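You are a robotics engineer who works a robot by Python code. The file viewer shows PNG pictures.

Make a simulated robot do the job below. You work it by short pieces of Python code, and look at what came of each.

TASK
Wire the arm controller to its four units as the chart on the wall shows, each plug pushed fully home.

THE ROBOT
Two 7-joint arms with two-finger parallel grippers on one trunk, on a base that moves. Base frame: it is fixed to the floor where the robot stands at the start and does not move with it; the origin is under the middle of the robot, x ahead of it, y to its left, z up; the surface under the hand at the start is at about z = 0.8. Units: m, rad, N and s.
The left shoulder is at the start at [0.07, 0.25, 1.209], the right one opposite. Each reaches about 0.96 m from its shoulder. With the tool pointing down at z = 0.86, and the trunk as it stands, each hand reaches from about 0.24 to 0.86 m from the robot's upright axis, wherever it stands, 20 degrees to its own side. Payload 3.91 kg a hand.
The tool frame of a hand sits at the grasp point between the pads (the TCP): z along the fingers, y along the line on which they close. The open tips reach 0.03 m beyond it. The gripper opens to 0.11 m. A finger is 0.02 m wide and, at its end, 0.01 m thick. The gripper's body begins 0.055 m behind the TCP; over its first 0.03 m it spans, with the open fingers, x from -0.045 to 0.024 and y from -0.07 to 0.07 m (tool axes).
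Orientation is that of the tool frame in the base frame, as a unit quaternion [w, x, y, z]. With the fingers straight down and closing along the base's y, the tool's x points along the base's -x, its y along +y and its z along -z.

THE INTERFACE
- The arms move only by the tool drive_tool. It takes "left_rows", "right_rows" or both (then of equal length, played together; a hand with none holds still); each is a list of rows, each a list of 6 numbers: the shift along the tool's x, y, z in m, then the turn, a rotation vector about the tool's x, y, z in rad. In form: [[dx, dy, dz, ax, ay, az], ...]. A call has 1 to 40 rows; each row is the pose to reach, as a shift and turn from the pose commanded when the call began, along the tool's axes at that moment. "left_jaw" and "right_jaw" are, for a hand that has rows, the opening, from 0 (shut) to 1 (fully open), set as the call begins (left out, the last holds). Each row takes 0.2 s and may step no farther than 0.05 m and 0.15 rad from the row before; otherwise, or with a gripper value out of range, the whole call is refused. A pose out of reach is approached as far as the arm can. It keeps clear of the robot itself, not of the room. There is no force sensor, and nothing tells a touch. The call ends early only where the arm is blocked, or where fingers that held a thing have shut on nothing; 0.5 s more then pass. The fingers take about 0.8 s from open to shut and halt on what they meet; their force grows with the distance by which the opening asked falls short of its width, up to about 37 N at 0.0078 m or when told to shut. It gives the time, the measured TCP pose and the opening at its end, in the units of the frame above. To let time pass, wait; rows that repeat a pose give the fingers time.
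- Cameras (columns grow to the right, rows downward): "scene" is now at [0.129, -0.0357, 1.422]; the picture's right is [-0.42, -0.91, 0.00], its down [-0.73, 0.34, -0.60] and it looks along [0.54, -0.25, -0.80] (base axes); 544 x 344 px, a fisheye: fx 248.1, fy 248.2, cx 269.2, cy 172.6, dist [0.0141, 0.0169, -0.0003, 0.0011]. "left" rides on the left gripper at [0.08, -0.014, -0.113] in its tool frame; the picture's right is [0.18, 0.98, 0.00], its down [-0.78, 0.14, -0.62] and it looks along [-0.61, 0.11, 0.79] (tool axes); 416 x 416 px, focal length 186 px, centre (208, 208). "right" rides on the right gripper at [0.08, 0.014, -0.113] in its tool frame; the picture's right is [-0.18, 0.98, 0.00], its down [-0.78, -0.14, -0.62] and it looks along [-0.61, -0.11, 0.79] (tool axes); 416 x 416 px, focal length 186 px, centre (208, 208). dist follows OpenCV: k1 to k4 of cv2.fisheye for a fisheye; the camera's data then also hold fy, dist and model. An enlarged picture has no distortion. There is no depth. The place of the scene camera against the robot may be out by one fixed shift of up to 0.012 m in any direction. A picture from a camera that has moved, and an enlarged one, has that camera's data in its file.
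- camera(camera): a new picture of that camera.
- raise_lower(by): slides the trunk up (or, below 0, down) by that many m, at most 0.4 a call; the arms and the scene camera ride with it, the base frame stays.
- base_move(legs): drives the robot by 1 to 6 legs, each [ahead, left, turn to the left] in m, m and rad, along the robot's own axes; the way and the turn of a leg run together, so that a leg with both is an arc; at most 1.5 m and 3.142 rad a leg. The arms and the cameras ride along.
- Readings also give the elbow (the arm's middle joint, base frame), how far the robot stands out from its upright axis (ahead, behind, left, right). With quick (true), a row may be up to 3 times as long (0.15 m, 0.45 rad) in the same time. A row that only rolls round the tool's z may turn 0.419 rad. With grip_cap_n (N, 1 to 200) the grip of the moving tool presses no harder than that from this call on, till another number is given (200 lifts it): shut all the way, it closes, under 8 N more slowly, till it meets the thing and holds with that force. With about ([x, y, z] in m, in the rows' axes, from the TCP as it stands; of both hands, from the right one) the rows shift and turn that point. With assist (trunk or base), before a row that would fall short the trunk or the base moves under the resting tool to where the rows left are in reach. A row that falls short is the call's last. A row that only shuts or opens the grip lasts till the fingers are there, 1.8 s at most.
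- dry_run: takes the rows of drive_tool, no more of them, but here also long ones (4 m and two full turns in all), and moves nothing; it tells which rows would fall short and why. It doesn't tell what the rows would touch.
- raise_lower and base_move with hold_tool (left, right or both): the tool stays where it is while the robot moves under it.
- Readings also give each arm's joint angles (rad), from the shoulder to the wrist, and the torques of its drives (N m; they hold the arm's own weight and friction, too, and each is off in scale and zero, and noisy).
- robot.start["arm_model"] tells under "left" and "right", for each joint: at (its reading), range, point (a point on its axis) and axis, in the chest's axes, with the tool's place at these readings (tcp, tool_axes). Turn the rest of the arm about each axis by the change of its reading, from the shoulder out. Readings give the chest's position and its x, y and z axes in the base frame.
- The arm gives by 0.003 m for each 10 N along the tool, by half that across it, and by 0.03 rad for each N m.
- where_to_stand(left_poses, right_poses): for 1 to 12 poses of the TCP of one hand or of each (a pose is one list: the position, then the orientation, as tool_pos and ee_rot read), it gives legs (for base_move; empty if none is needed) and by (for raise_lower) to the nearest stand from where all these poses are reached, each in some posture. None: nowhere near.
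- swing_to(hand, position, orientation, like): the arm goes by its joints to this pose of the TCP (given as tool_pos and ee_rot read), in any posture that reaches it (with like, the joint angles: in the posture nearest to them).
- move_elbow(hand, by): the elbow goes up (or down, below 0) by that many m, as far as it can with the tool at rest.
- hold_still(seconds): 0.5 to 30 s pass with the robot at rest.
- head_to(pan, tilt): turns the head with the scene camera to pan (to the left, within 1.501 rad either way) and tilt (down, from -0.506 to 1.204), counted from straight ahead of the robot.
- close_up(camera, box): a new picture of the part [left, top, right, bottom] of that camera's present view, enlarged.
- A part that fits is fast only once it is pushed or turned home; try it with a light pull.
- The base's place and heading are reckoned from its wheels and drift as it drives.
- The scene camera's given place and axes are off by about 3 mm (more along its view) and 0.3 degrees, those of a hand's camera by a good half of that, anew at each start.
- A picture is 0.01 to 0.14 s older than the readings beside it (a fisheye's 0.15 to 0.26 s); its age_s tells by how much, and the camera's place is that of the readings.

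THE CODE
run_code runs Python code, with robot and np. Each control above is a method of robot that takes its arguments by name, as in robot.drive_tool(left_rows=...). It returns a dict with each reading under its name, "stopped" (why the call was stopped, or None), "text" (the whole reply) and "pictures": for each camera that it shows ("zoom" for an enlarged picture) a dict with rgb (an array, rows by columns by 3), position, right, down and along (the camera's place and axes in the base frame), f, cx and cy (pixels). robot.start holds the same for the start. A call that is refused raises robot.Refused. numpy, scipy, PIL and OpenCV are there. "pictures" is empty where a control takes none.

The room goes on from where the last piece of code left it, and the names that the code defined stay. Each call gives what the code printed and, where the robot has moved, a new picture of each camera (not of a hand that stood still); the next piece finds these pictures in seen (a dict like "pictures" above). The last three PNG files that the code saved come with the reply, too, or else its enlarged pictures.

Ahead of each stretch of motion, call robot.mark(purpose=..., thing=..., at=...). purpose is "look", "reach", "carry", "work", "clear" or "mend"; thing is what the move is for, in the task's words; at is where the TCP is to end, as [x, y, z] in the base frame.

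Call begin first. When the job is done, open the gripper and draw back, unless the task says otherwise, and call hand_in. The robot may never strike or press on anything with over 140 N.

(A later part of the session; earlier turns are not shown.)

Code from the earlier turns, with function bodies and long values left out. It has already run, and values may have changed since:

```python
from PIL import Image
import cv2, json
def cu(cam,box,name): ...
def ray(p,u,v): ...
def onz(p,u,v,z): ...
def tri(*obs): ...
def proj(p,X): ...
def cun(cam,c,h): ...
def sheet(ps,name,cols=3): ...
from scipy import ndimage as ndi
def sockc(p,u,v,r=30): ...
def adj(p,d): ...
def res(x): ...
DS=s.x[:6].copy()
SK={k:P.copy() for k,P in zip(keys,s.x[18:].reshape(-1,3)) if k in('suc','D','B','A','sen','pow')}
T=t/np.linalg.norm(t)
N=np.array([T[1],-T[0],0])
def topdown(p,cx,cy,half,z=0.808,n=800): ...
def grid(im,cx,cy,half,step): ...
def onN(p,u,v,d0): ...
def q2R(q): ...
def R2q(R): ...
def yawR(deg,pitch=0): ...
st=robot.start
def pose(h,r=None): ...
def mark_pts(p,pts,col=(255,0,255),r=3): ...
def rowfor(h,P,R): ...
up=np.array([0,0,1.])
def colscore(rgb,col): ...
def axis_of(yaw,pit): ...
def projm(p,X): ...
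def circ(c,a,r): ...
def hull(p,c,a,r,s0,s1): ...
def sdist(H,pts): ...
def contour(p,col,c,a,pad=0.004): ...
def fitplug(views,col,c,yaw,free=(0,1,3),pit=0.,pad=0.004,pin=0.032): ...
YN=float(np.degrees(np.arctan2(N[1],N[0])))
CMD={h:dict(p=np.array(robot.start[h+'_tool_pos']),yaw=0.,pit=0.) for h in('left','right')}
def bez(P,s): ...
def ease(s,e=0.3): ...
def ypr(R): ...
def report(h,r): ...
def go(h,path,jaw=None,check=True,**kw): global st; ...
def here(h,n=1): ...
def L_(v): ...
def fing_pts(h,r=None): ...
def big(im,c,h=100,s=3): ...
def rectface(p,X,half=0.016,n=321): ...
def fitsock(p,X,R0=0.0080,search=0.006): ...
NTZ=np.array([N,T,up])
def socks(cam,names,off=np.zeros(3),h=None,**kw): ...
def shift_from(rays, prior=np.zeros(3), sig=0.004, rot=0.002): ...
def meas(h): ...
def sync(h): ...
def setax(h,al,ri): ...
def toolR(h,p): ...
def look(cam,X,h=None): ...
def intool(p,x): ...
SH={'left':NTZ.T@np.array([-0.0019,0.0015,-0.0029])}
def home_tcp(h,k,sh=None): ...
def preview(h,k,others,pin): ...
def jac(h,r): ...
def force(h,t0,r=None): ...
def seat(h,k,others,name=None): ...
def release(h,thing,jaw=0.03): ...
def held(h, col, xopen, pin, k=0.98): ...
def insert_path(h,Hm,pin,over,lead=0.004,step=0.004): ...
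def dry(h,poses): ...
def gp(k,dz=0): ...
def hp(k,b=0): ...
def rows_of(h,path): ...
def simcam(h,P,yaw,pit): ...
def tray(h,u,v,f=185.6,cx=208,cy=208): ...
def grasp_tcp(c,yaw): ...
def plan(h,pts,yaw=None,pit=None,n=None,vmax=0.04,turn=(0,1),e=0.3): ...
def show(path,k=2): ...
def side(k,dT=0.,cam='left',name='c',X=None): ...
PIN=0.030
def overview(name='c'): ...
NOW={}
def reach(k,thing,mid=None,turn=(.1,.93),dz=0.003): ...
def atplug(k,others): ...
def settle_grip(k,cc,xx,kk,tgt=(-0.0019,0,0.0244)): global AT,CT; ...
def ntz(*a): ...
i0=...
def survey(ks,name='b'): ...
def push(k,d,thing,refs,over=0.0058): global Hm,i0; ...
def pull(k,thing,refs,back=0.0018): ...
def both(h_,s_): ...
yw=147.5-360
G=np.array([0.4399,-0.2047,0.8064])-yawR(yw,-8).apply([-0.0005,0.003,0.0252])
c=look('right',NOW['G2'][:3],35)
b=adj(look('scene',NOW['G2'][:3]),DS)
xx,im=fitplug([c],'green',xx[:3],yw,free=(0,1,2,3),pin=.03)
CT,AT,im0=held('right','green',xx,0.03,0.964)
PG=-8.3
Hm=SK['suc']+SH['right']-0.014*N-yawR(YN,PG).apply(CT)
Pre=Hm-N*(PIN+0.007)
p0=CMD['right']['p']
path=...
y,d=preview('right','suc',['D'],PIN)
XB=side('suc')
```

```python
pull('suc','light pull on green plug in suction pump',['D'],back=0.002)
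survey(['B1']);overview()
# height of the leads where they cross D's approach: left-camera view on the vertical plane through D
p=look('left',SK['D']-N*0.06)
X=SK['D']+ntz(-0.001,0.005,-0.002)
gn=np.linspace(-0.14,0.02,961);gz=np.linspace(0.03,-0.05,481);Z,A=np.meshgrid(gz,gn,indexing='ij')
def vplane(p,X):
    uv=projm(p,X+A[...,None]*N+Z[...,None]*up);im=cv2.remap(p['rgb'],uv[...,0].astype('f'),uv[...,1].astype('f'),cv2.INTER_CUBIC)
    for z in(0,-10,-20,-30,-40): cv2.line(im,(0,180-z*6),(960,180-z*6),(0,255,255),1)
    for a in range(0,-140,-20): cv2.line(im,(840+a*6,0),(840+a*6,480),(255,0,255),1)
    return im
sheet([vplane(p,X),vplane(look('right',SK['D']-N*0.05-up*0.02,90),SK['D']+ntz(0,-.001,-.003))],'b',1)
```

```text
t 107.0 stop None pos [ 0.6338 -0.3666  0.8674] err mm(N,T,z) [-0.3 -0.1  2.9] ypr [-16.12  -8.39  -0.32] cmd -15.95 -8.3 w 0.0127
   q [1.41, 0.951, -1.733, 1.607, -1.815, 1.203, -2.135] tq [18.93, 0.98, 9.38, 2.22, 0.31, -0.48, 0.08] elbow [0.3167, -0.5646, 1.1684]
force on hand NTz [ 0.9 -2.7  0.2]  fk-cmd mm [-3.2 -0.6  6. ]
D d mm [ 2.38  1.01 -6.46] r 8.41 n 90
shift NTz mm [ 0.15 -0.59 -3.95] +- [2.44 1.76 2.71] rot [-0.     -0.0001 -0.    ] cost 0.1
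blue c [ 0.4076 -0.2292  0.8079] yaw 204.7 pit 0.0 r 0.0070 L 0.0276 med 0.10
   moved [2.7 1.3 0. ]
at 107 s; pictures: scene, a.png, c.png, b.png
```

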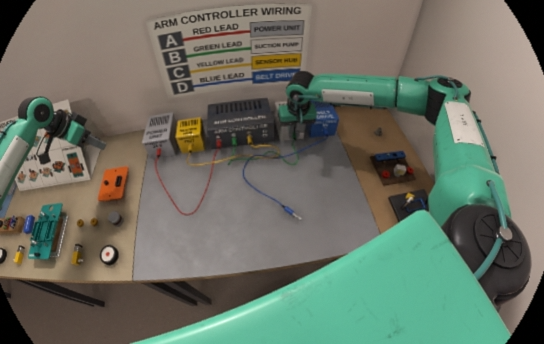

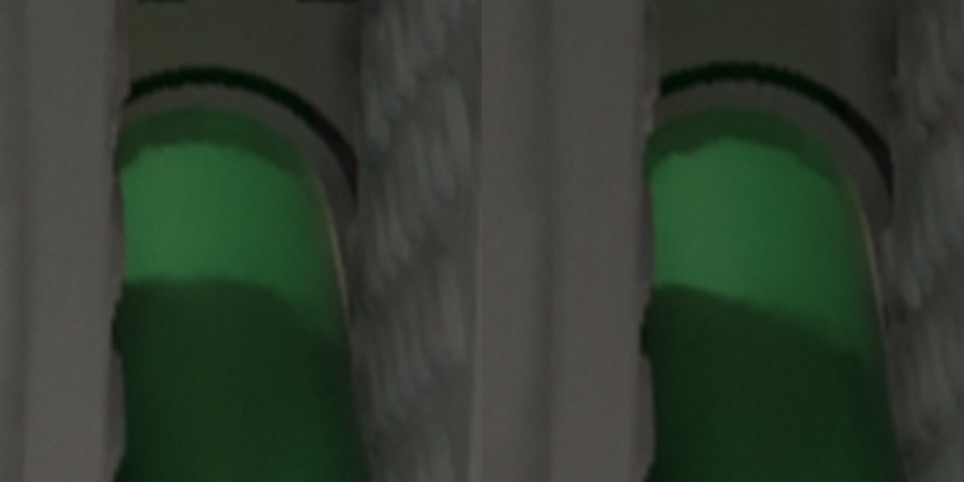

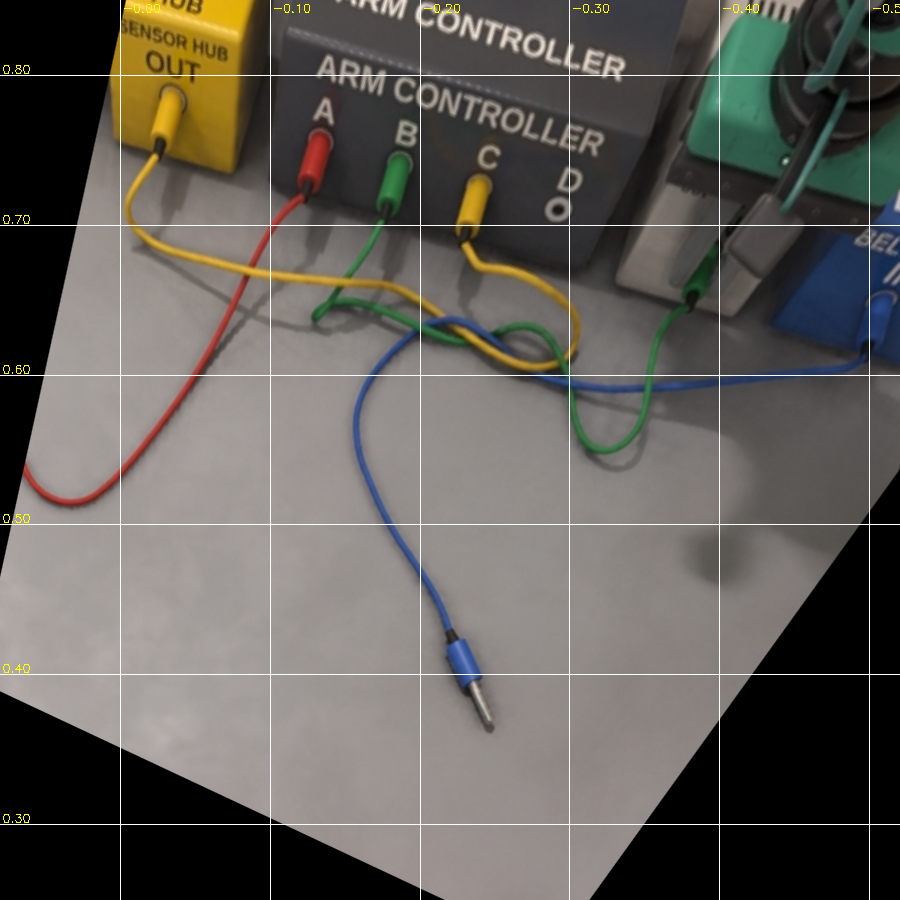

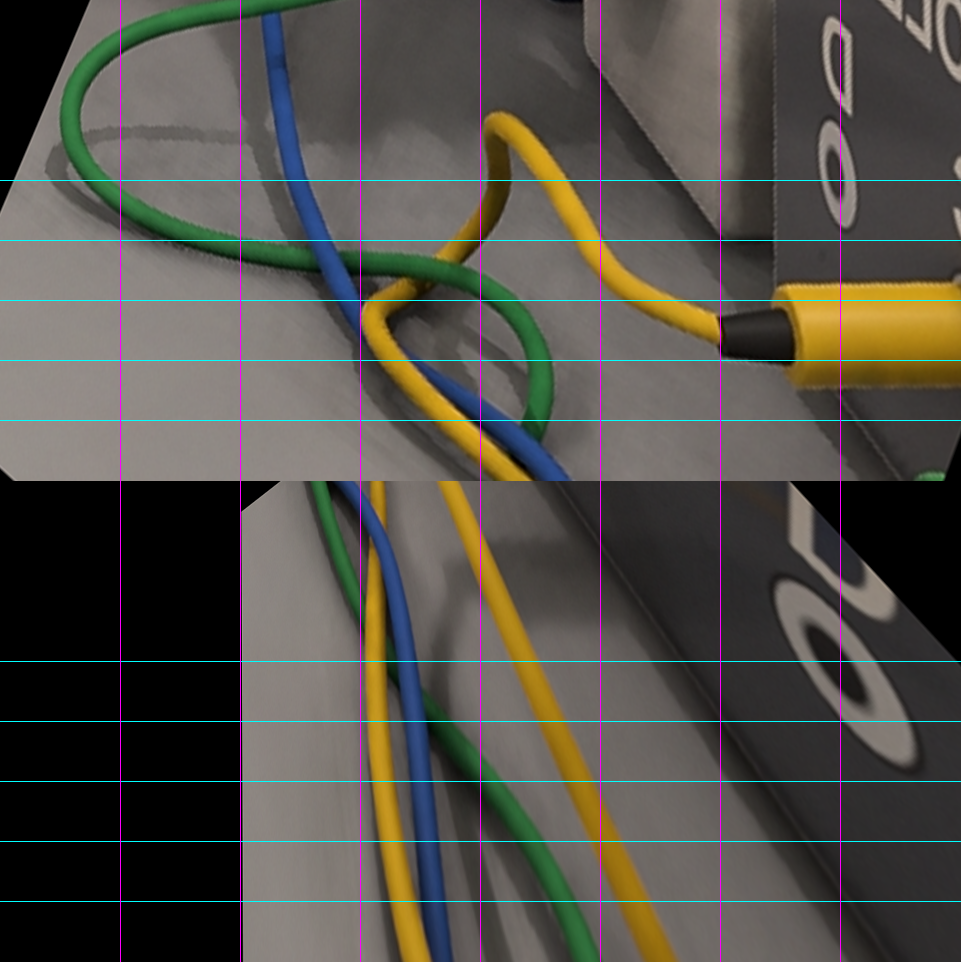

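```python
def anchored(cam,h=None):
    p=look(cam,SK['D']-N*0.035-up*0.005,h)
    if cam=='scene':p=adj(p,DS);off=np.zeros(3)
    else: off=ntz(-.001,.005,-.002) if cam=='left' else ntz(0,-.001,-.003)
    X,r,n,_=fitsock(p,SK['D']+off,R0=0.0081);p=dict(p);p['position']=p['position']-(X-SK['D']);print(cam,NTZ@(X-SK['D']),n);return p
vs=[anchored('scene'),anchored('left'),anchored('right',90)]
gN,gT,gZ=np.meshgrid(np.arange(-.1,-.01,.001),np.arange(-.04,.041,.005),np.arange(-.04,.02,.001),indexing='ij')
V=SK['D']+gN[...,None]*N+gT[...,None]*T+gZ[...,None]*up
for col in('yellow','green','blue'):
    ok=np.ones(gN.shape,bool)
    for p in vs:
        sc,th=colscore(p['rgb'],col);m=cv2.dilate((sc>th*.9).astype(np.uint8),np.ones((3,3)));uv=projm(p,V).round().astype(int).clip(0,m.shape[0]-1);ok&=m[uv[...,1],uv[...,0]]>0
    print(col)
    for j in range(gN.shape[1]):
        lab,n=ndi.label(ok[:,j],np.ones((3,3)))
        print('  T %+d'%round(gT[0,j,0]*1000),[(round(gN[:,j][lab==i].mean()*1000),round(gZ[:,j][lab==i].mean()*1000)) for i in range(1,n+1)])
sheet(vs,'a')
```

```text
scene [-0.      0.      0.0005] 89
left [-0.001   0.0037 -0.0015] 79
right [-0.     -0.0007 -0.004 ] 89
yellow
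  T -40 [(-57, -38), (-51, -31)]
  T -35 [(-61, -39), (-47, -21)]
  T -30 [(-66, -35), (-48, -14)]
  T -25 [(-69, -34), (-50, -9)]
  T -20 [(-71, -34), (-51, -4)]
  T -15 [(-73, -34), (-52, -1)]
  T -10 [(-74, -32), (-53, 2), (-48, -5)]
  T -5 [(-75, -31), (-53, 3)]
  T +0 [(-74, -31), (-54, 6)]
  T +5 [(-73, -31), (-54, 8)]
  T +10 [(-72, -32), (-54, 9)]
  T +15 [(-70, -32), (-54, 9)]
  T +20 [(-68, -32), (-54, 9)]
  T +25 [(-66, -33), (-52, 6)]
  T +30 [(-67, 18), (-63, -34), (-51, 3)]
  T +35 [(-67, 18), (-61, -35), (-50, 1)]
  T +40 [(-67, 18), (-60, -36), (-47, 1)]
green
  T -40 [(-68, -35)]
  T -35 [(-65, -32)]
  T -30 [(-61, -31)]
  T -25 [(-57, -29)]
  T -20 [(-54, -29)]
  T -15 [(-51, -29)]
  T -10 [(-50, -29)]
  T -5 [(-51, -28)]
  T +0 [(-55, -25)]
  T +5 [(-71, -11), (-64, -15), (-59, -20), (-57, -22), (-51, -33)]
  T +10 [(-75, -8), (-70, -12), (-54, -35)]
  T +15 [(-76, -8), (-56, -34)]
  T +20 []
  T +25 [(-63, -40)]
  T +30 [(-66, -37)]
  T +35 [(-66, -37)]
  T +40 [(-67, -36)]
blue
  T -40 [(-76, -33)]
  T -35 [(-76, -34)]
  T -30 [(-76, -34)]
  T -25 [(-79, -26), (-75, -34)]
  T -20 [(-76, -34)]
  T -15 []
  T -10 []
  T -5 [(-68, -34)]
  T +0 [(-68, -33)]
  T +5 [(-66, -33)]
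  T +10 [(-65, -33)]
  T +15 [(-63, -33)]
  T +20 [(-61, -32)]
  T +25 [(-60, -32)]
  T +30 [(-59, -32)]
  T +35 [(-58, -31)]
  T +40 [(-61, -28)]
at 107 s; pictures: a.png
```

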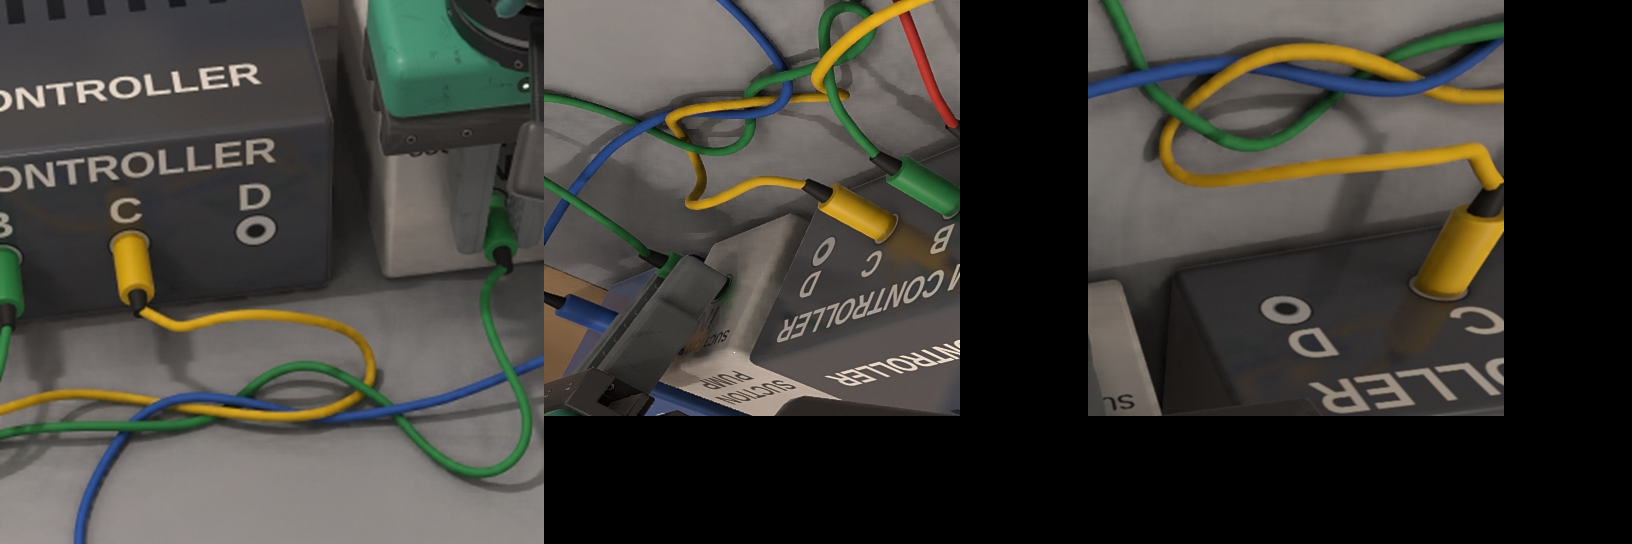

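```python
release('right','green plug in suction pump',jaw=0.028)
i2=seat('right','suc',['D','suc']);X_=side('suc',X=XB,name='b');sheet([i0[0],i2[0]],'c')
```

```text
t 107.7 stop None pos [ 0.6316 -0.3647  0.8677] err mm(N,T,z) [-2.9  1.1  3.2] ypr [-15.54  -8.5   -0.35] cmd -15.95 -8.3 w 0.0277
   q [1.41, 0.951, -1.733, 1.609, -1.813, 1.201, -2.143] tq [19.1, 2.88, 8.95, 0.28, -0.13, -0.19, 0.04] elbow [0.3167, -0.5646, 1.1684]
D d mm [ 2.38 -1.01 -4.53] r 8.30 n 91
suc d mm [ 2.38 -2.02 -4.62] r 8.18 n 60
shift NTz mm [ 1.14 -1.85 -3.23] +- [0.45 0.39 0.46] rot [-0.0001  0.      0.0002] cost 0.0
at 108 s; pictures: scene, right, b.png, c.png
```

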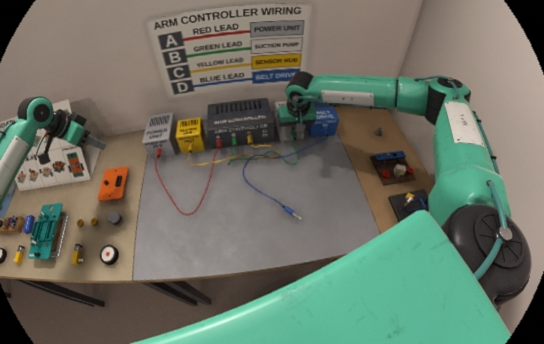

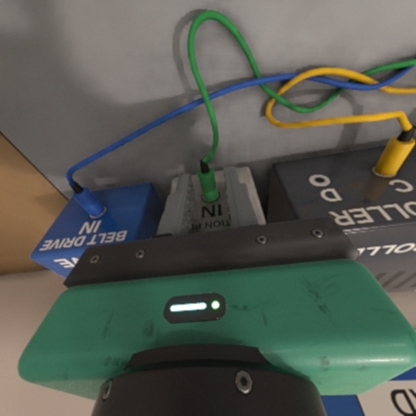

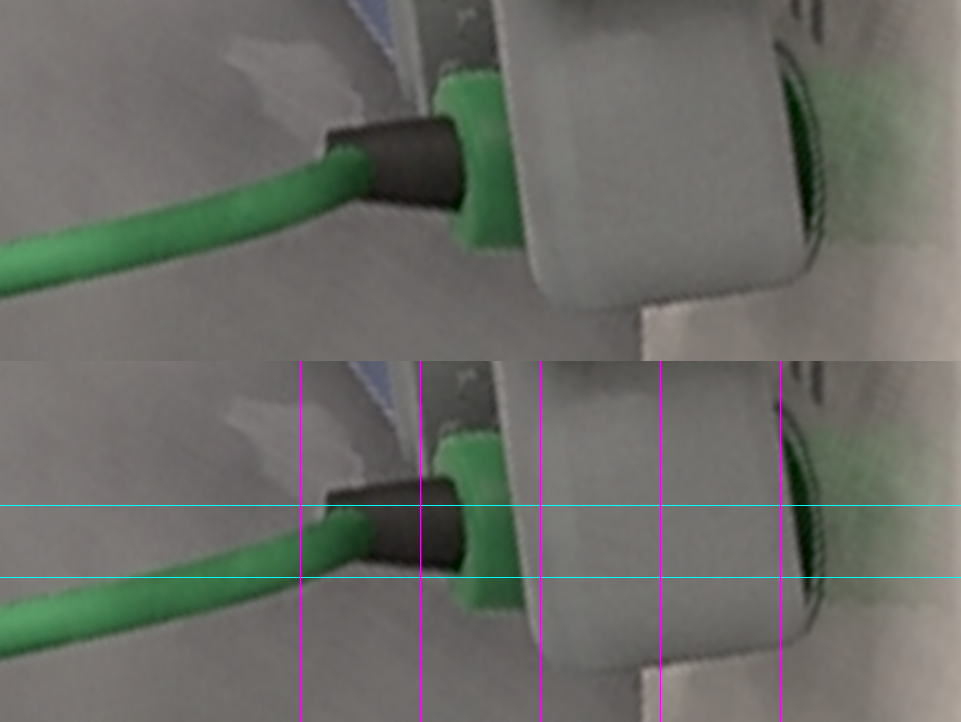

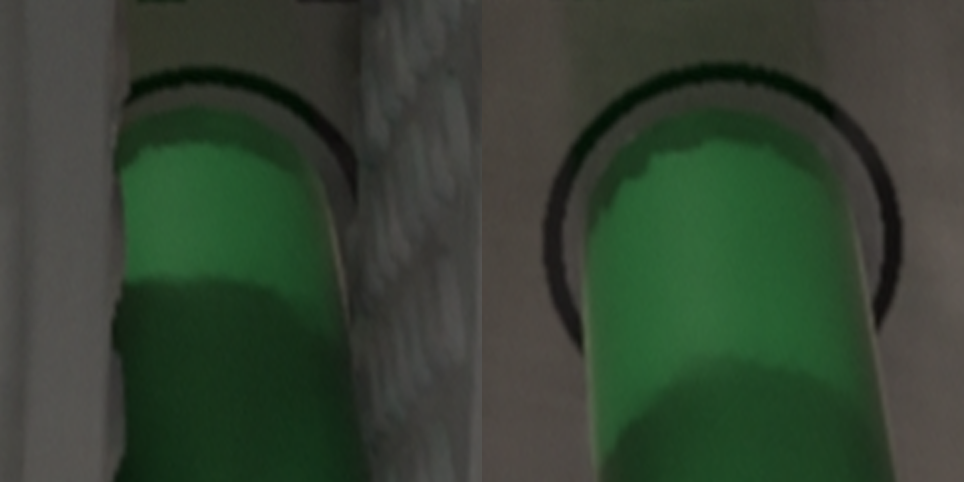

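```python
PITCH=-8.3
SHT=ntz(0.0025,-0.0012,-0.0012)
G=reach('B1','blue lead, second plug',mid=[ntz(.62,-.15,.94)],turn=(.1,.92))
cc,xx,kk=atplug('B1',[])
```

```text
[[   0.634   -0.366    0.873    0.71    -0.178  -15.949]
 [   0.628   -0.363    0.897    0.704   -0.176  -22.86 ]
 [   0.603   -0.347    0.919    0.676   -0.168  -39.096]
 [   0.572   -0.327    0.929    0.64    -0.157  -55.331]
 [   0.54    -0.307    0.933    0.603   -0.147  -71.567]
 [   0.507   -0.286    0.932    0.566   -0.136  -87.802]
 [   0.475   -0.266    0.925    0.53    -0.126 -104.038]
 [   0.444   -0.248    0.912    0.495   -0.116 -120.273]
 [   0.421   -0.234    0.885    0.469   -0.109 -136.509]
 [   0.414   -0.229    0.853    0.461   -0.107 -152.054]
 [   0.414   -0.229    0.836    0.461   -0.106 -155.272]]
t 112.6 stop None pos [ 0.4135 -0.2281  0.8367] err mm(N,T,z) [-0.7  0.7  2.5] ypr [-154.98   -8.65   -0.16] cmd -155.27 -8.3 w 0.0277
   q [1.19, 0.913, -1.672, 2.126, -1.878, 1.463, 0.817] tq [15.16, 3.72, 7.43, 3.04, -0.05, 0.01, 0.11] elbow [0.3099, -0.557, 1.1106]
blue c [ 0.407  -0.2309  0.8046] yaw 204.7 pit 0.0 r 0.0070 L 0.0276 med 0.10
   plug in tool mm [-2.67 -1.18 30.36] axis [-0.9888 -0.0045  0.1495]
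shift NTz mm [ 1.65 -0.76 -0.81] +- [2.14 1.4  3.12] rot [-0. -0.  0.] cost 0.0
resected plug in tool [-1.05 -0.89 27.56]
kk 0.978526186415717
at 113 s; pictures: scene, right, a.png
```

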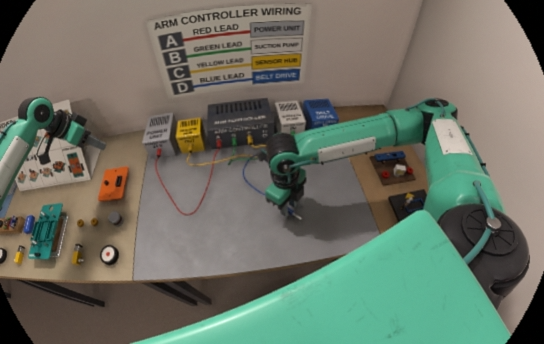

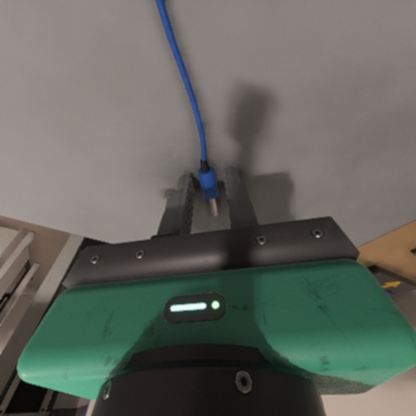

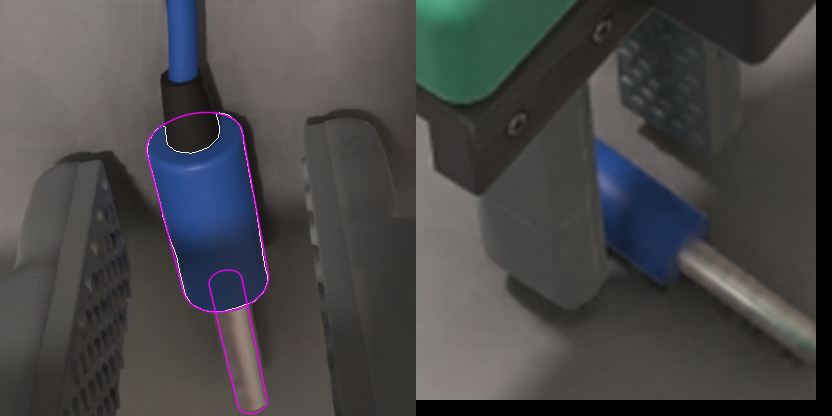

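```python
settle_grip('B1',cc,xx,0.972,tgt=(-0.0005,0,0.0234))
SH['right']=ntz(0.0015,-0.0012,-0.003)
Hm=home_tcp('right','D');Pre=Hm-N*(PIN+0.007)
p0=CMD['right']['p'];E=Pre+up*0.024+N*0.001
path=plan('right',[p0+up*0.07,ntz(.50,-.14,.93),ntz(.60,-.11,.95),E+up*0.04-N*0.008,E],YN,turn=(.04,.85),e=0.2)
show(path)
robot.mark(purpose='carry',thing='blue lead plug to controller socket D',at=L_(Pre))
go('right',path)
p=look('left',SK['D']-N*0.04)
sheet([vplane(p,SK['D']+ntz(-0.001,0.0037,-0.0015))],'b',1)
c=look('right',SK['D']-N*0.04,70);Image.fromarray(c['rgb']).resize((832,832),Image.BICUBIC).save('c.png')
o,ims=socks('right',['D'],SH['right'],R0=0.00812)
```

```text
move mm [-0.5  0.6 -2.9] -0.2643498544310887
t 113.3 stop None pos [ 0.4109 -0.2275  0.8324] err mm(N,T,z) [-2.7  0.2  1.1] ypr [-155.6    -8.39    0.3 ] cmd -155.54 -8.3 w 0.0277
   q [1.183, 0.911, -1.676, 2.129, -1.894, 1.459, 0.833] tq [15.61, 3.86, 7.42, 3.31, -0.07, -0.03, 0.14] elbow [0.3089, -0.5558, 1.1089]
blue c [ 0.4081 -0.2306  0.8052] yaw 204.8 pit 0.0 r 0.0070 L 0.0276 med 0.11
   plug in tool mm [-1.97 -0.35 26.73] axis [-0.9892  0.003   0.1463]
t 113.9 stop None pos [ 0.4122 -0.2269  0.8334] err mm(N,T,z) [-1.7  1.1  2.1] ypr [-155.59   -8.48    0.16] cmd -155.54 -8.3 w 0.0126
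   q [1.185, 0.911, -1.674, 2.126, -1.89, 1.459, 0.831] tq [15.59, 3.9, 7.47, 3.38, -0.03, 0.0, 0.1] elbow [0.3089, -0.5558, 1.1089]
blue c [ 0.4074 -0.2307  0.8052] yaw -155.5 pit 0.0 r 0.0070 L 0.0276 med 0.72
   plug in tool mm [-0.13 -0.13 22.82] axis [-0.989  -0.0005  0.1479]
[[   0.414   -0.229    0.838    0.46    -0.106 -152.672]
 [   0.416   -0.231    0.859    0.463   -0.108 -137.079]
 [   0.427   -0.239    0.886    0.476   -0.113 -120.612]
 [   0.448   -0.249    0.907    0.5     -0.116 -104.145]
 [   0.476   -0.257    0.92     0.528   -0.116  -87.678]
 [   0.506   -0.262    0.927    0.559   -0.113  -71.21 ]
 [   0.538   -0.265    0.929    0.59    -0.107  -54.743]
 [   0.569   -0.266    0.926    0.62    -0.099  -38.276]
 [   0.599   -0.265    0.917    0.649   -0.09   -21.848]
 [   0.621   -0.264    0.9      0.669   -0.084  -15.949]
 [   0.627   -0.265    0.888    0.675   -0.082  -15.949]]
t 118.9 stop None pos [ 0.6254 -0.2644  0.8886] err mm(N,T,z) [-1.7 -0.2  2.2] ypr [-16.24  -8.11  -0.  ] cmd -15.95 -8.3 w 0.0126
   q [1.459, 0.81, -1.747, 1.696, -1.826, 1.274, -1.915] tq [20.5, 1.77, 9.51, 0.99, -0.15, -0.17, 0.11] elbow [0.359, -0.5245, 1.1691]
D d mm [ 1.5  -3.38 -0.87] r 8.02 n 14
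at 119 s; pictures: scene, right, a.png, b.png, c.png
```

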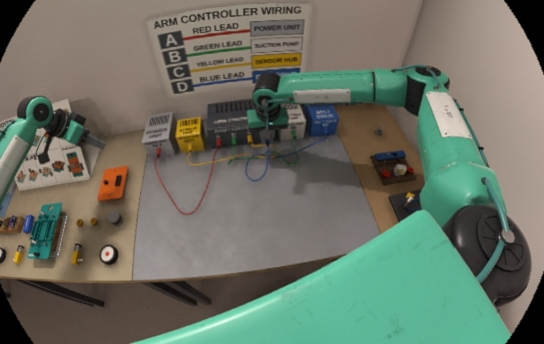

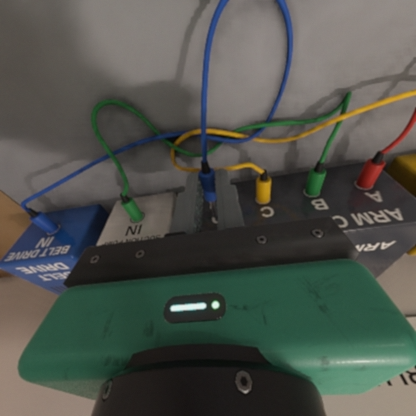

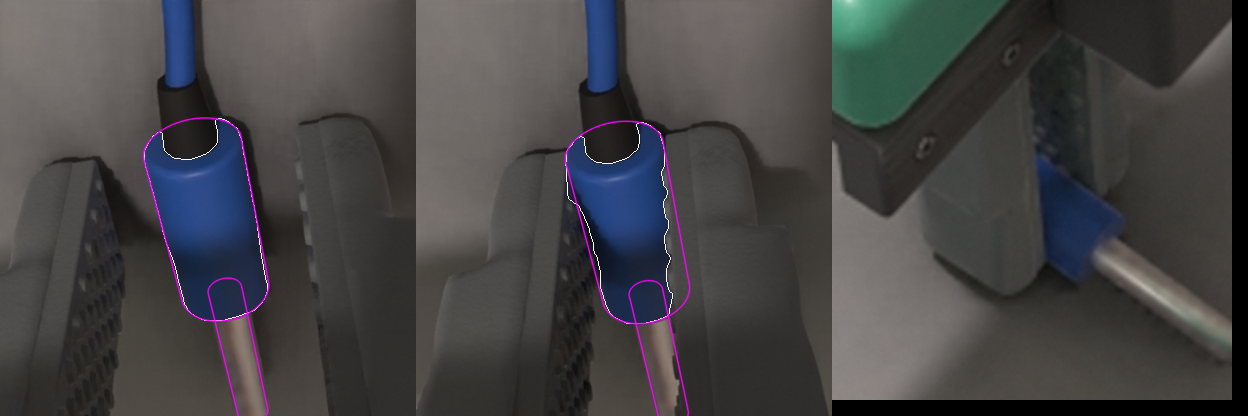

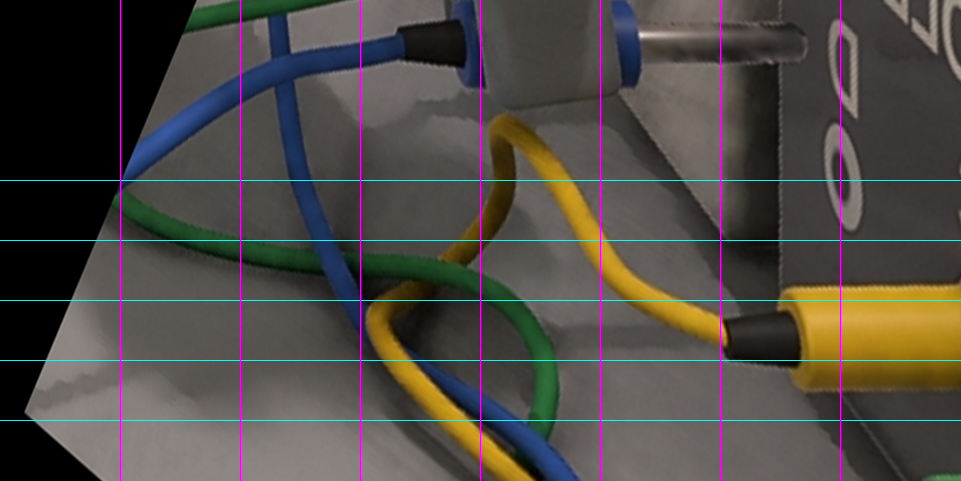

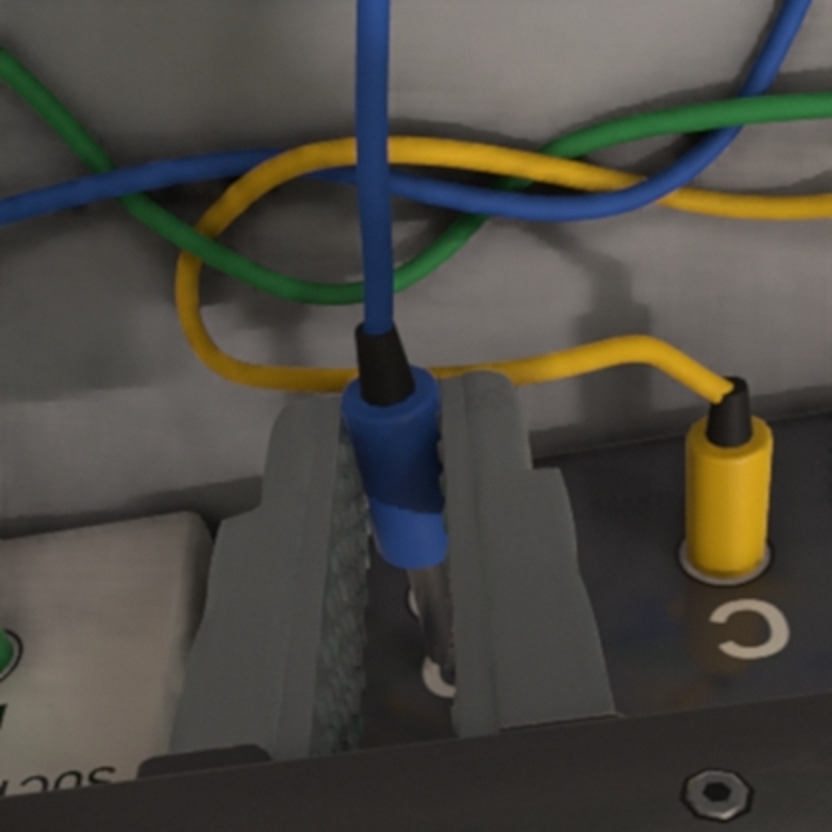

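```python
go('right',plan('right',[CMD['right']['p']-up*0.0228-N*0.001],n=5),check=False)
T0=np.array(st['right_joint torques'])
y,d=preview('right','D',[],PIN)
SIDE_OFF=ntz(-0.001,0.004,-0.0015)
XB=side('D')
p=look('left',SK['D']-N*0.04);c=look('right',SK['D']-N*0.04,70)
sheet([vplane(p,XB),c],'b',2)
```

```text
t 120.2 stop None pos [ 0.6257 -0.2629  0.8659] err mm(N,T,z) [-0.8  1.3  2.3] ypr [-16.24  -8.11  -0.  ] cmd -15.95 -8.3 w 0.0125
   q [1.426, 0.798, -1.756, 1.674, -1.85, 1.241, -1.911] tq [20.59, 1.68, 9.04, 0.81, -0.25, -0.22, 0.16] elbow [0.3612, -0.5232, 1.16]
D d mm [ 1.5  -1.37 -3.58] r 8.27 n 38
shift NTz mm [ 1.21 -1.34 -3.33] +- [3.07 0.53 2.59] rot [-0. -0.  0.] cost 0.0
socket - tip (N,T,z) mm [ 6.76  0.03 -1.27] axis NTz [ 1.     -0.0034 -0.0057]
side sock [-1.    4.82 -0.4 ] 82
at 120 s; pictures: scene, right, a.png, c.png, b.png
```

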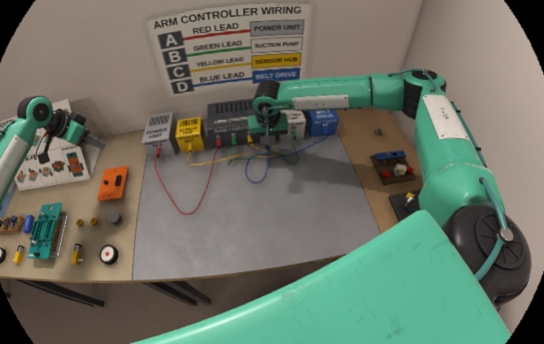

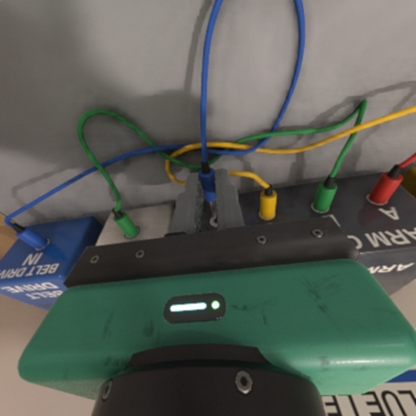

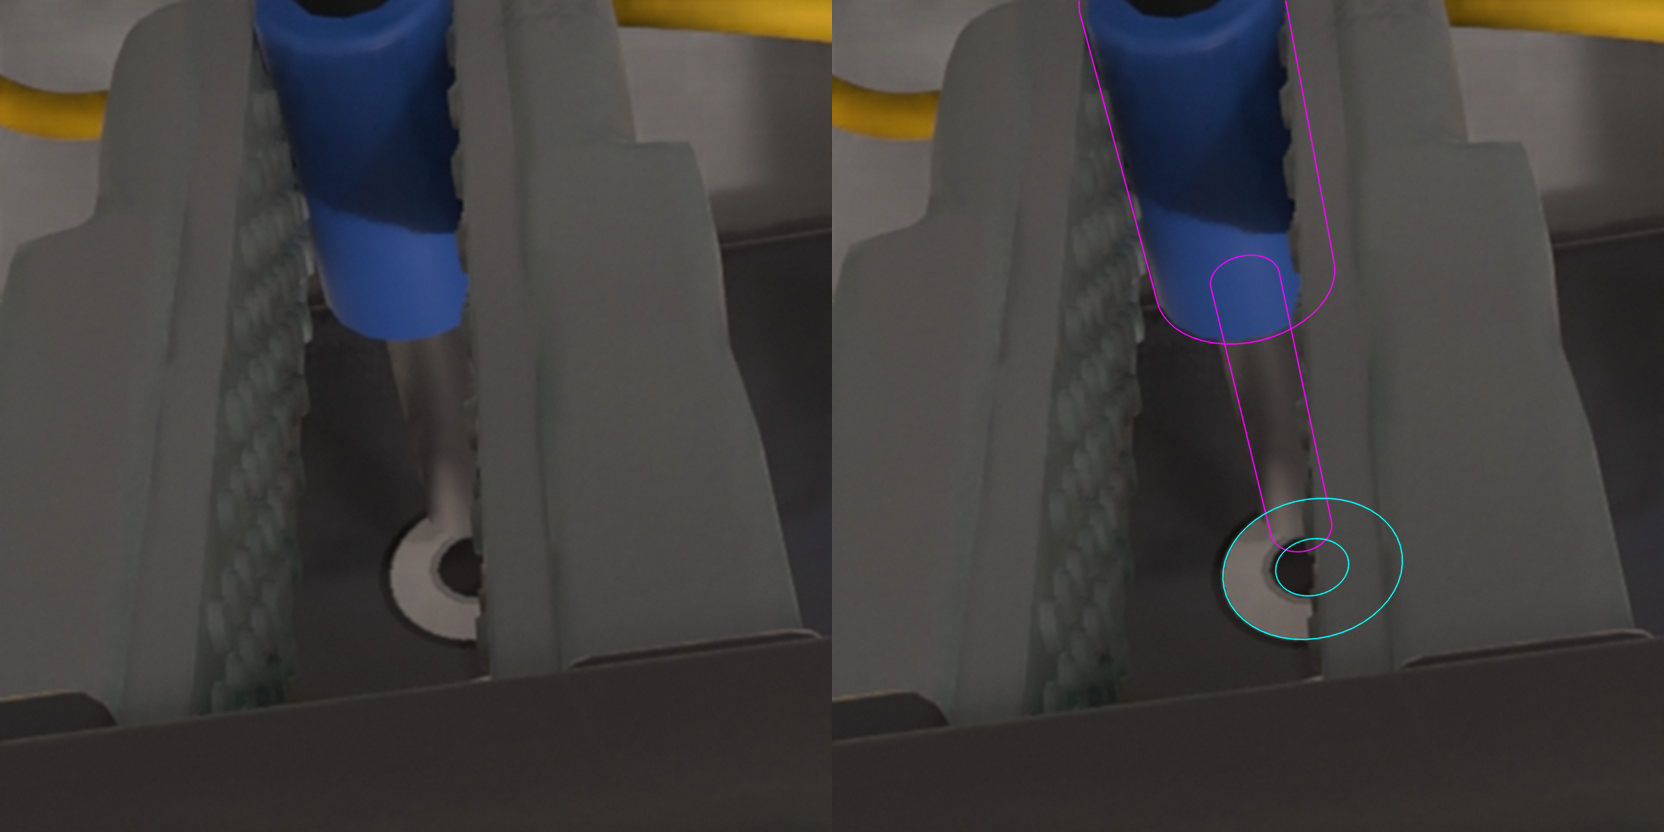

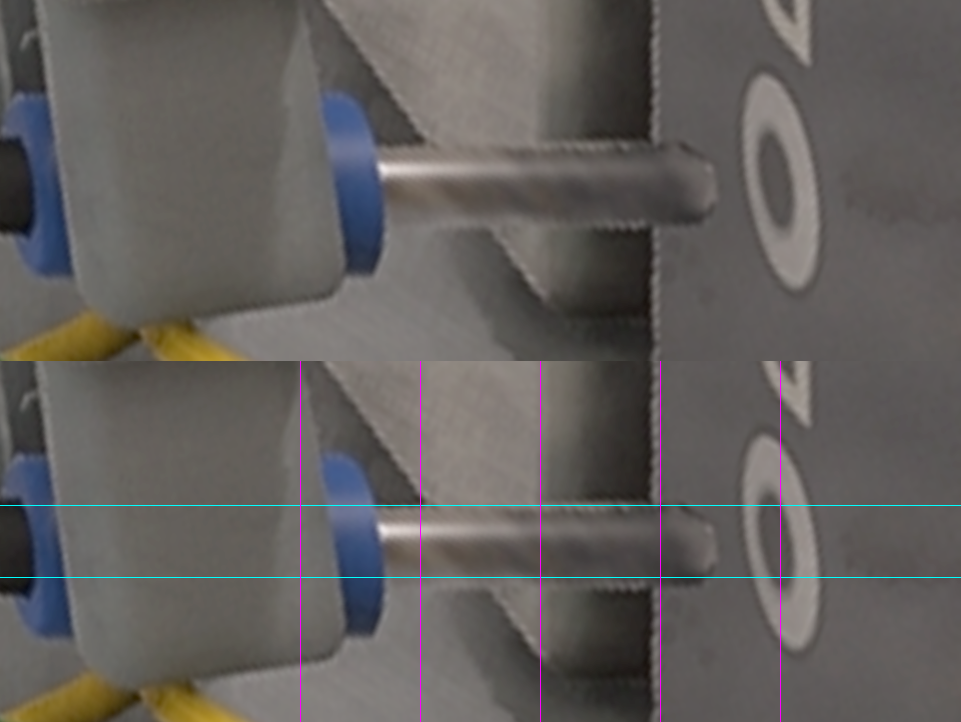

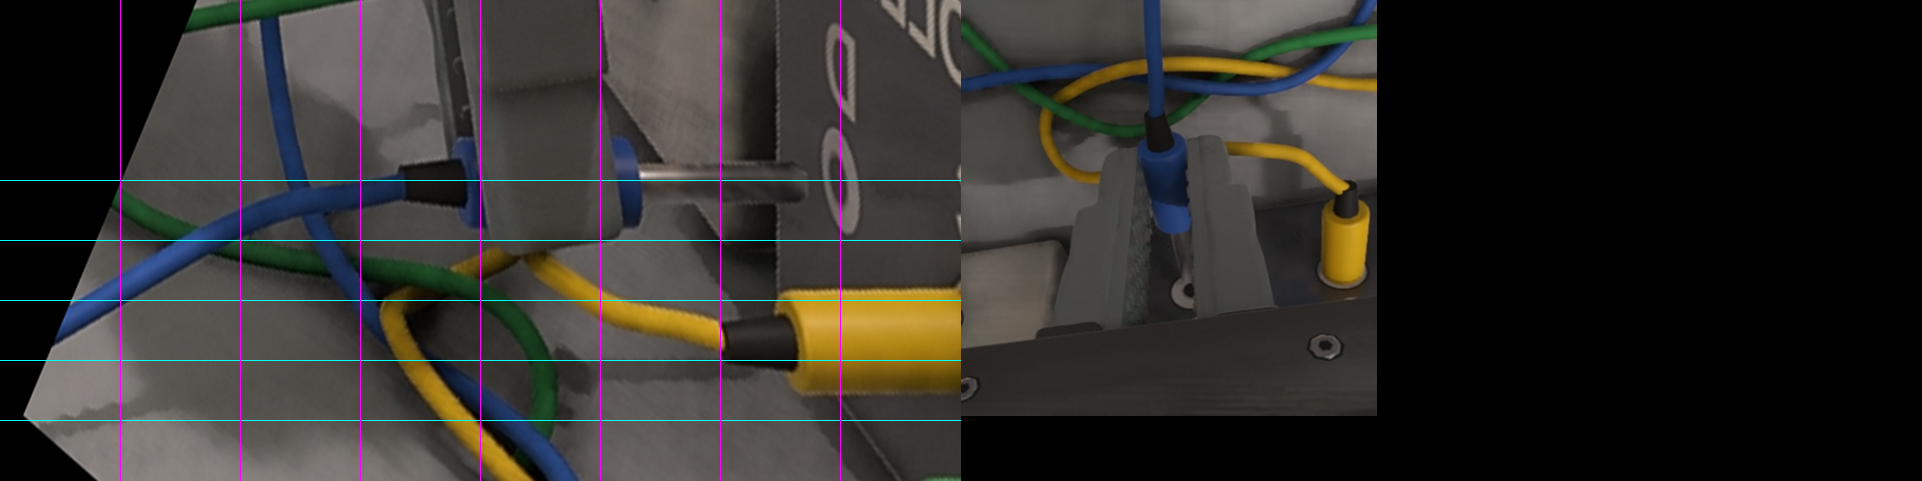

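```python
SH['right']=y
Hm=CMD['right']['p']+ntz(5.4,0.1,-0.1)/1000+N*PIN
robot.mark(purpose='work',thing='push blue plug home in socket D',at=L_(Hm))
go('right',insert_path('right',Hm,PIN,0.006,lead=0.0035,step=0.0055))
force('right',T0)
side('D',X=XB)
i0=seat('right','D',['D']);sheet(i0,'a')
```

```text
t 122.5 stop None pos [ 0.6607 -0.2732  0.8668] err mm(N,T,z) [-5.8  0.9  3.3] ypr [-16.01  -7.65  -0.08] cmd -15.95 -8.3 w 0.0125
   q [1.422, 0.752, -1.737, 1.532, -1.799, 1.237, -2.019] tq [24.11, 2.76, 10.67, -4.19, -2.24, -1.32, 0.06] elbow [0.3707, -0.5107, 1.1588]
force on hand NTz [-12.4  -0.2   1.9]  fk-cmd mm [-9.5  0.1  5.7]
D d mm [ 2.21  0.1  -5.67] r 7.97 n 15
shift NTz mm [ 1.21 -1.34 -3.33] +- [4. 4. 4.] rot [0. 0. 0.] cost 0.0
at 123 s; pictures: scene, right, c.png, a.png
```

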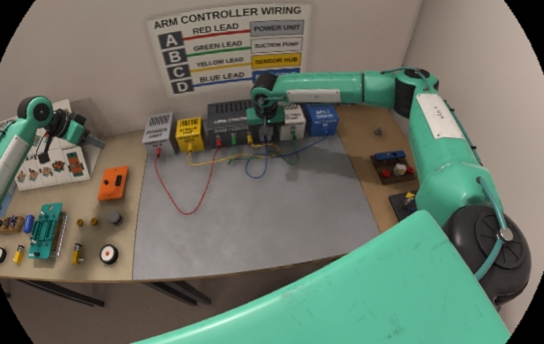

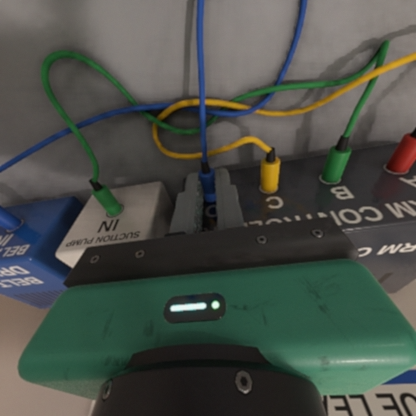

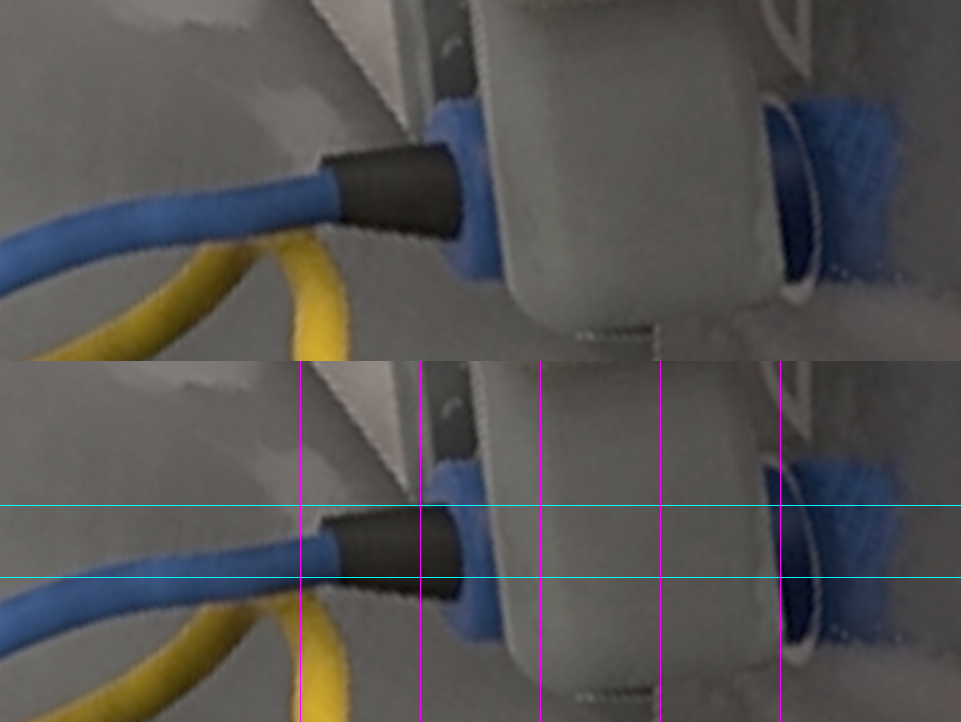

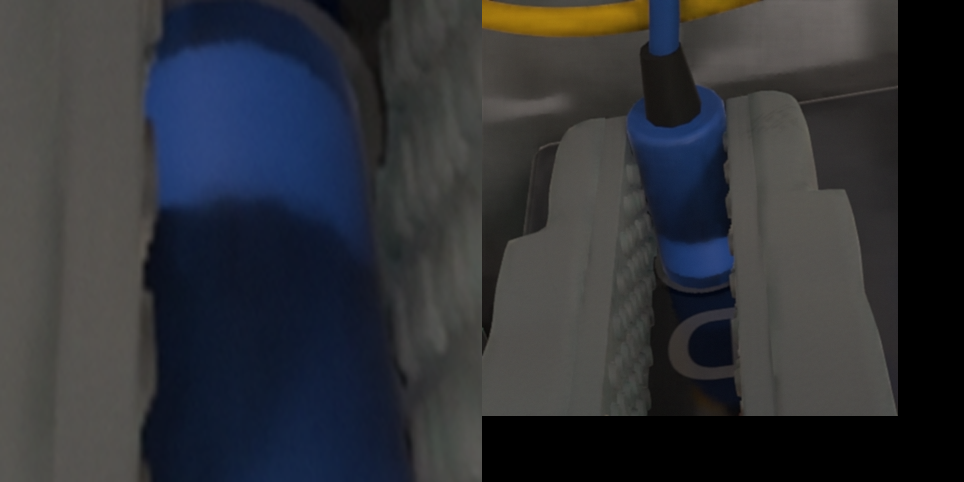

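```python
def seatimg(h,k,off):
    c=look(h,SK[k]-N*0.008,35);im=cv2.resize(rectface(c,SK[k]+off,0.012,241),(482,482),interpolation=cv2.INTER_CUBIC);return (255*(im/255.)**0.6).astype(np.uint8)
j0=seatimg('right','D',ntz(.0065,-.0016,-.0035))
robot.mark(purpose='work',thing='light pull on blue plug in socket D',at=L_(Hm))
go('right',plan('right',[Hm-N*0.0018],n=2),check=False)
force('right',T0)
j1=seatimg('right','D',ntz(-.001,-.0016,-.0033));sheet([j0,j1],'a');side('D',X=XB);
```

```text
t 123.1 stop None pos [ 0.6604 -0.273   0.8663] err mm(N,T,z) [1.7 1.  2.8] ypr [-16.26  -8.34   0.03] cmd -15.95 -8.3 w 0.0125
   q [1.422, 0.759, -1.738, 1.553, -1.819, 1.234, -2.0] tq [19.96, 1.47, 8.27, 1.42, 0.63, 0.04, -0.02] elbow [0.3702, -0.5126, 1.156]
force on hand NTz [ 3.4 -0.1  0.2]  fk-cmd mm [-2.6  0.5  5.8]
at 123 s; pictures: scene, a.png, c.png
```

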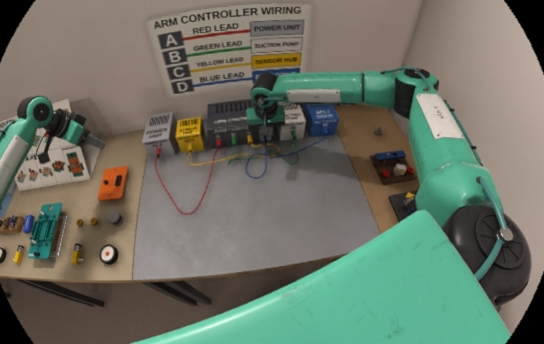

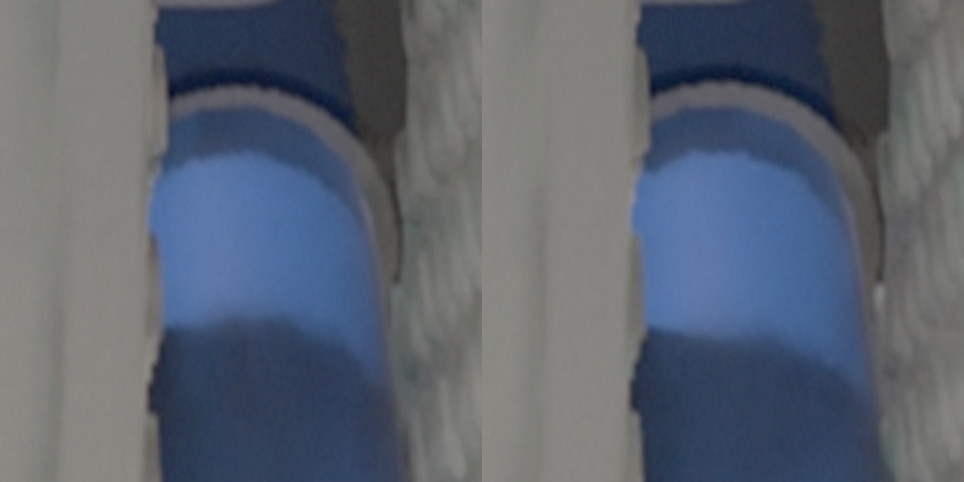

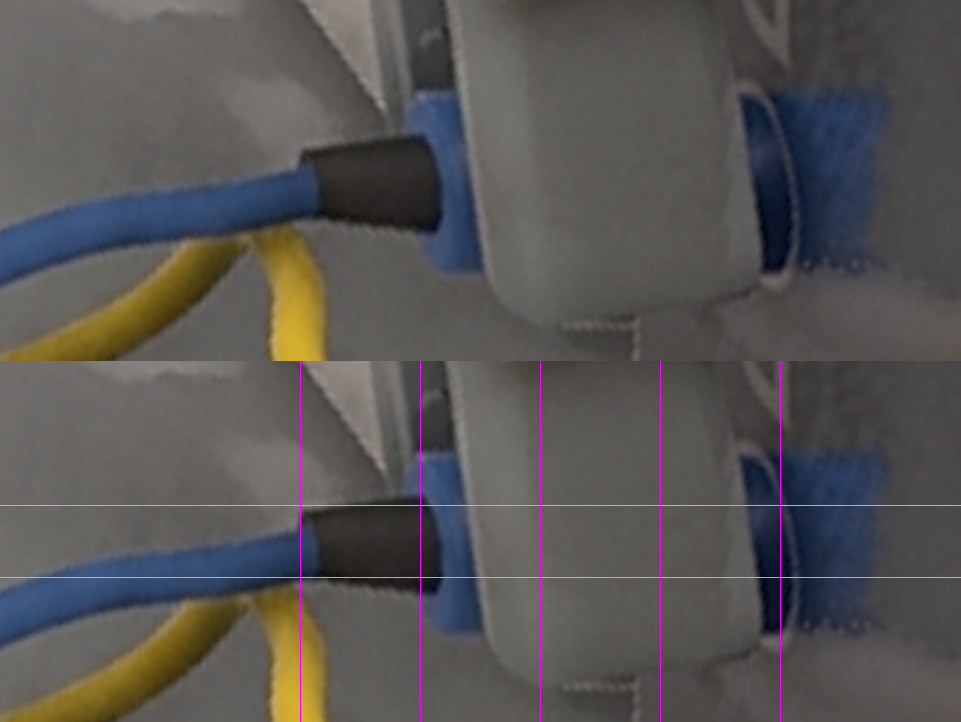

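```python
release('right','blue plug in socket D',jaw=0.032)
E=ntz(0.655,-0.10,1.03);p0=CMD['right']['p']
robot.mark(purpose='clear',thing='blue lead',at=L_(E))
go('right',plan('right',[p0+up*0.05,p0+up*0.11,E],n=9))
ims=[];ims2=[]
for k in('pow','sen','A','B','C','D','suc','belt'):
    b=adj(look('scene',SK[k]),DS);ims.append(big(b['rgb'],proj(b,SK[k]),50,4))
    a=look('left',SK[k]);im=big(a['rgb'],proj(a,SK[k]-N*.005),50,4);ims2.append((255*(im/255.)**0.75).astype(np.uint8))
sheet(ims,'a',4);sheet(ims2,'b',4)
Image.fromarray(cun('scene',(240,120),110)['rgb']).resize((1000,1000),Image.BICUBIC).save('c.png')
```

```text
t 123.7 stop None pos [ 0.6574 -0.2725  0.866 ] err mm(N,T,z) [-1.3  0.7  2.5] ypr [-16.27  -8.57   0.07] cmd -15.95 -8.3 w 0.0316
   q [1.422, 0.763, -1.74, 1.562, -1.824, 1.232, -1.993] tq [21.68, 1.29, 8.93, -0.13, -0.08, -0.03, 0.04] elbow [0.3671, -0.5098, 1.156]
t 126.0 stop None pos [ 0.6    -0.2744  1.032 ] err mm(N,T,z) [-2.7  1.   2. ] ypr [-16.27  -8.57   0.07] cmd -15.95 -8.3 w 0.0316
   q [1.646, 0.904, -1.637, 1.84, -1.67, 1.499, -1.92] tq [19.58, -0.92, 9.58, -0.92, -0.13, -0.02, 0.09] elbow [0.331, -0.5523, 1.23]
at 126 s; pictures: scene, right, a.png, b.png, c.png
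```

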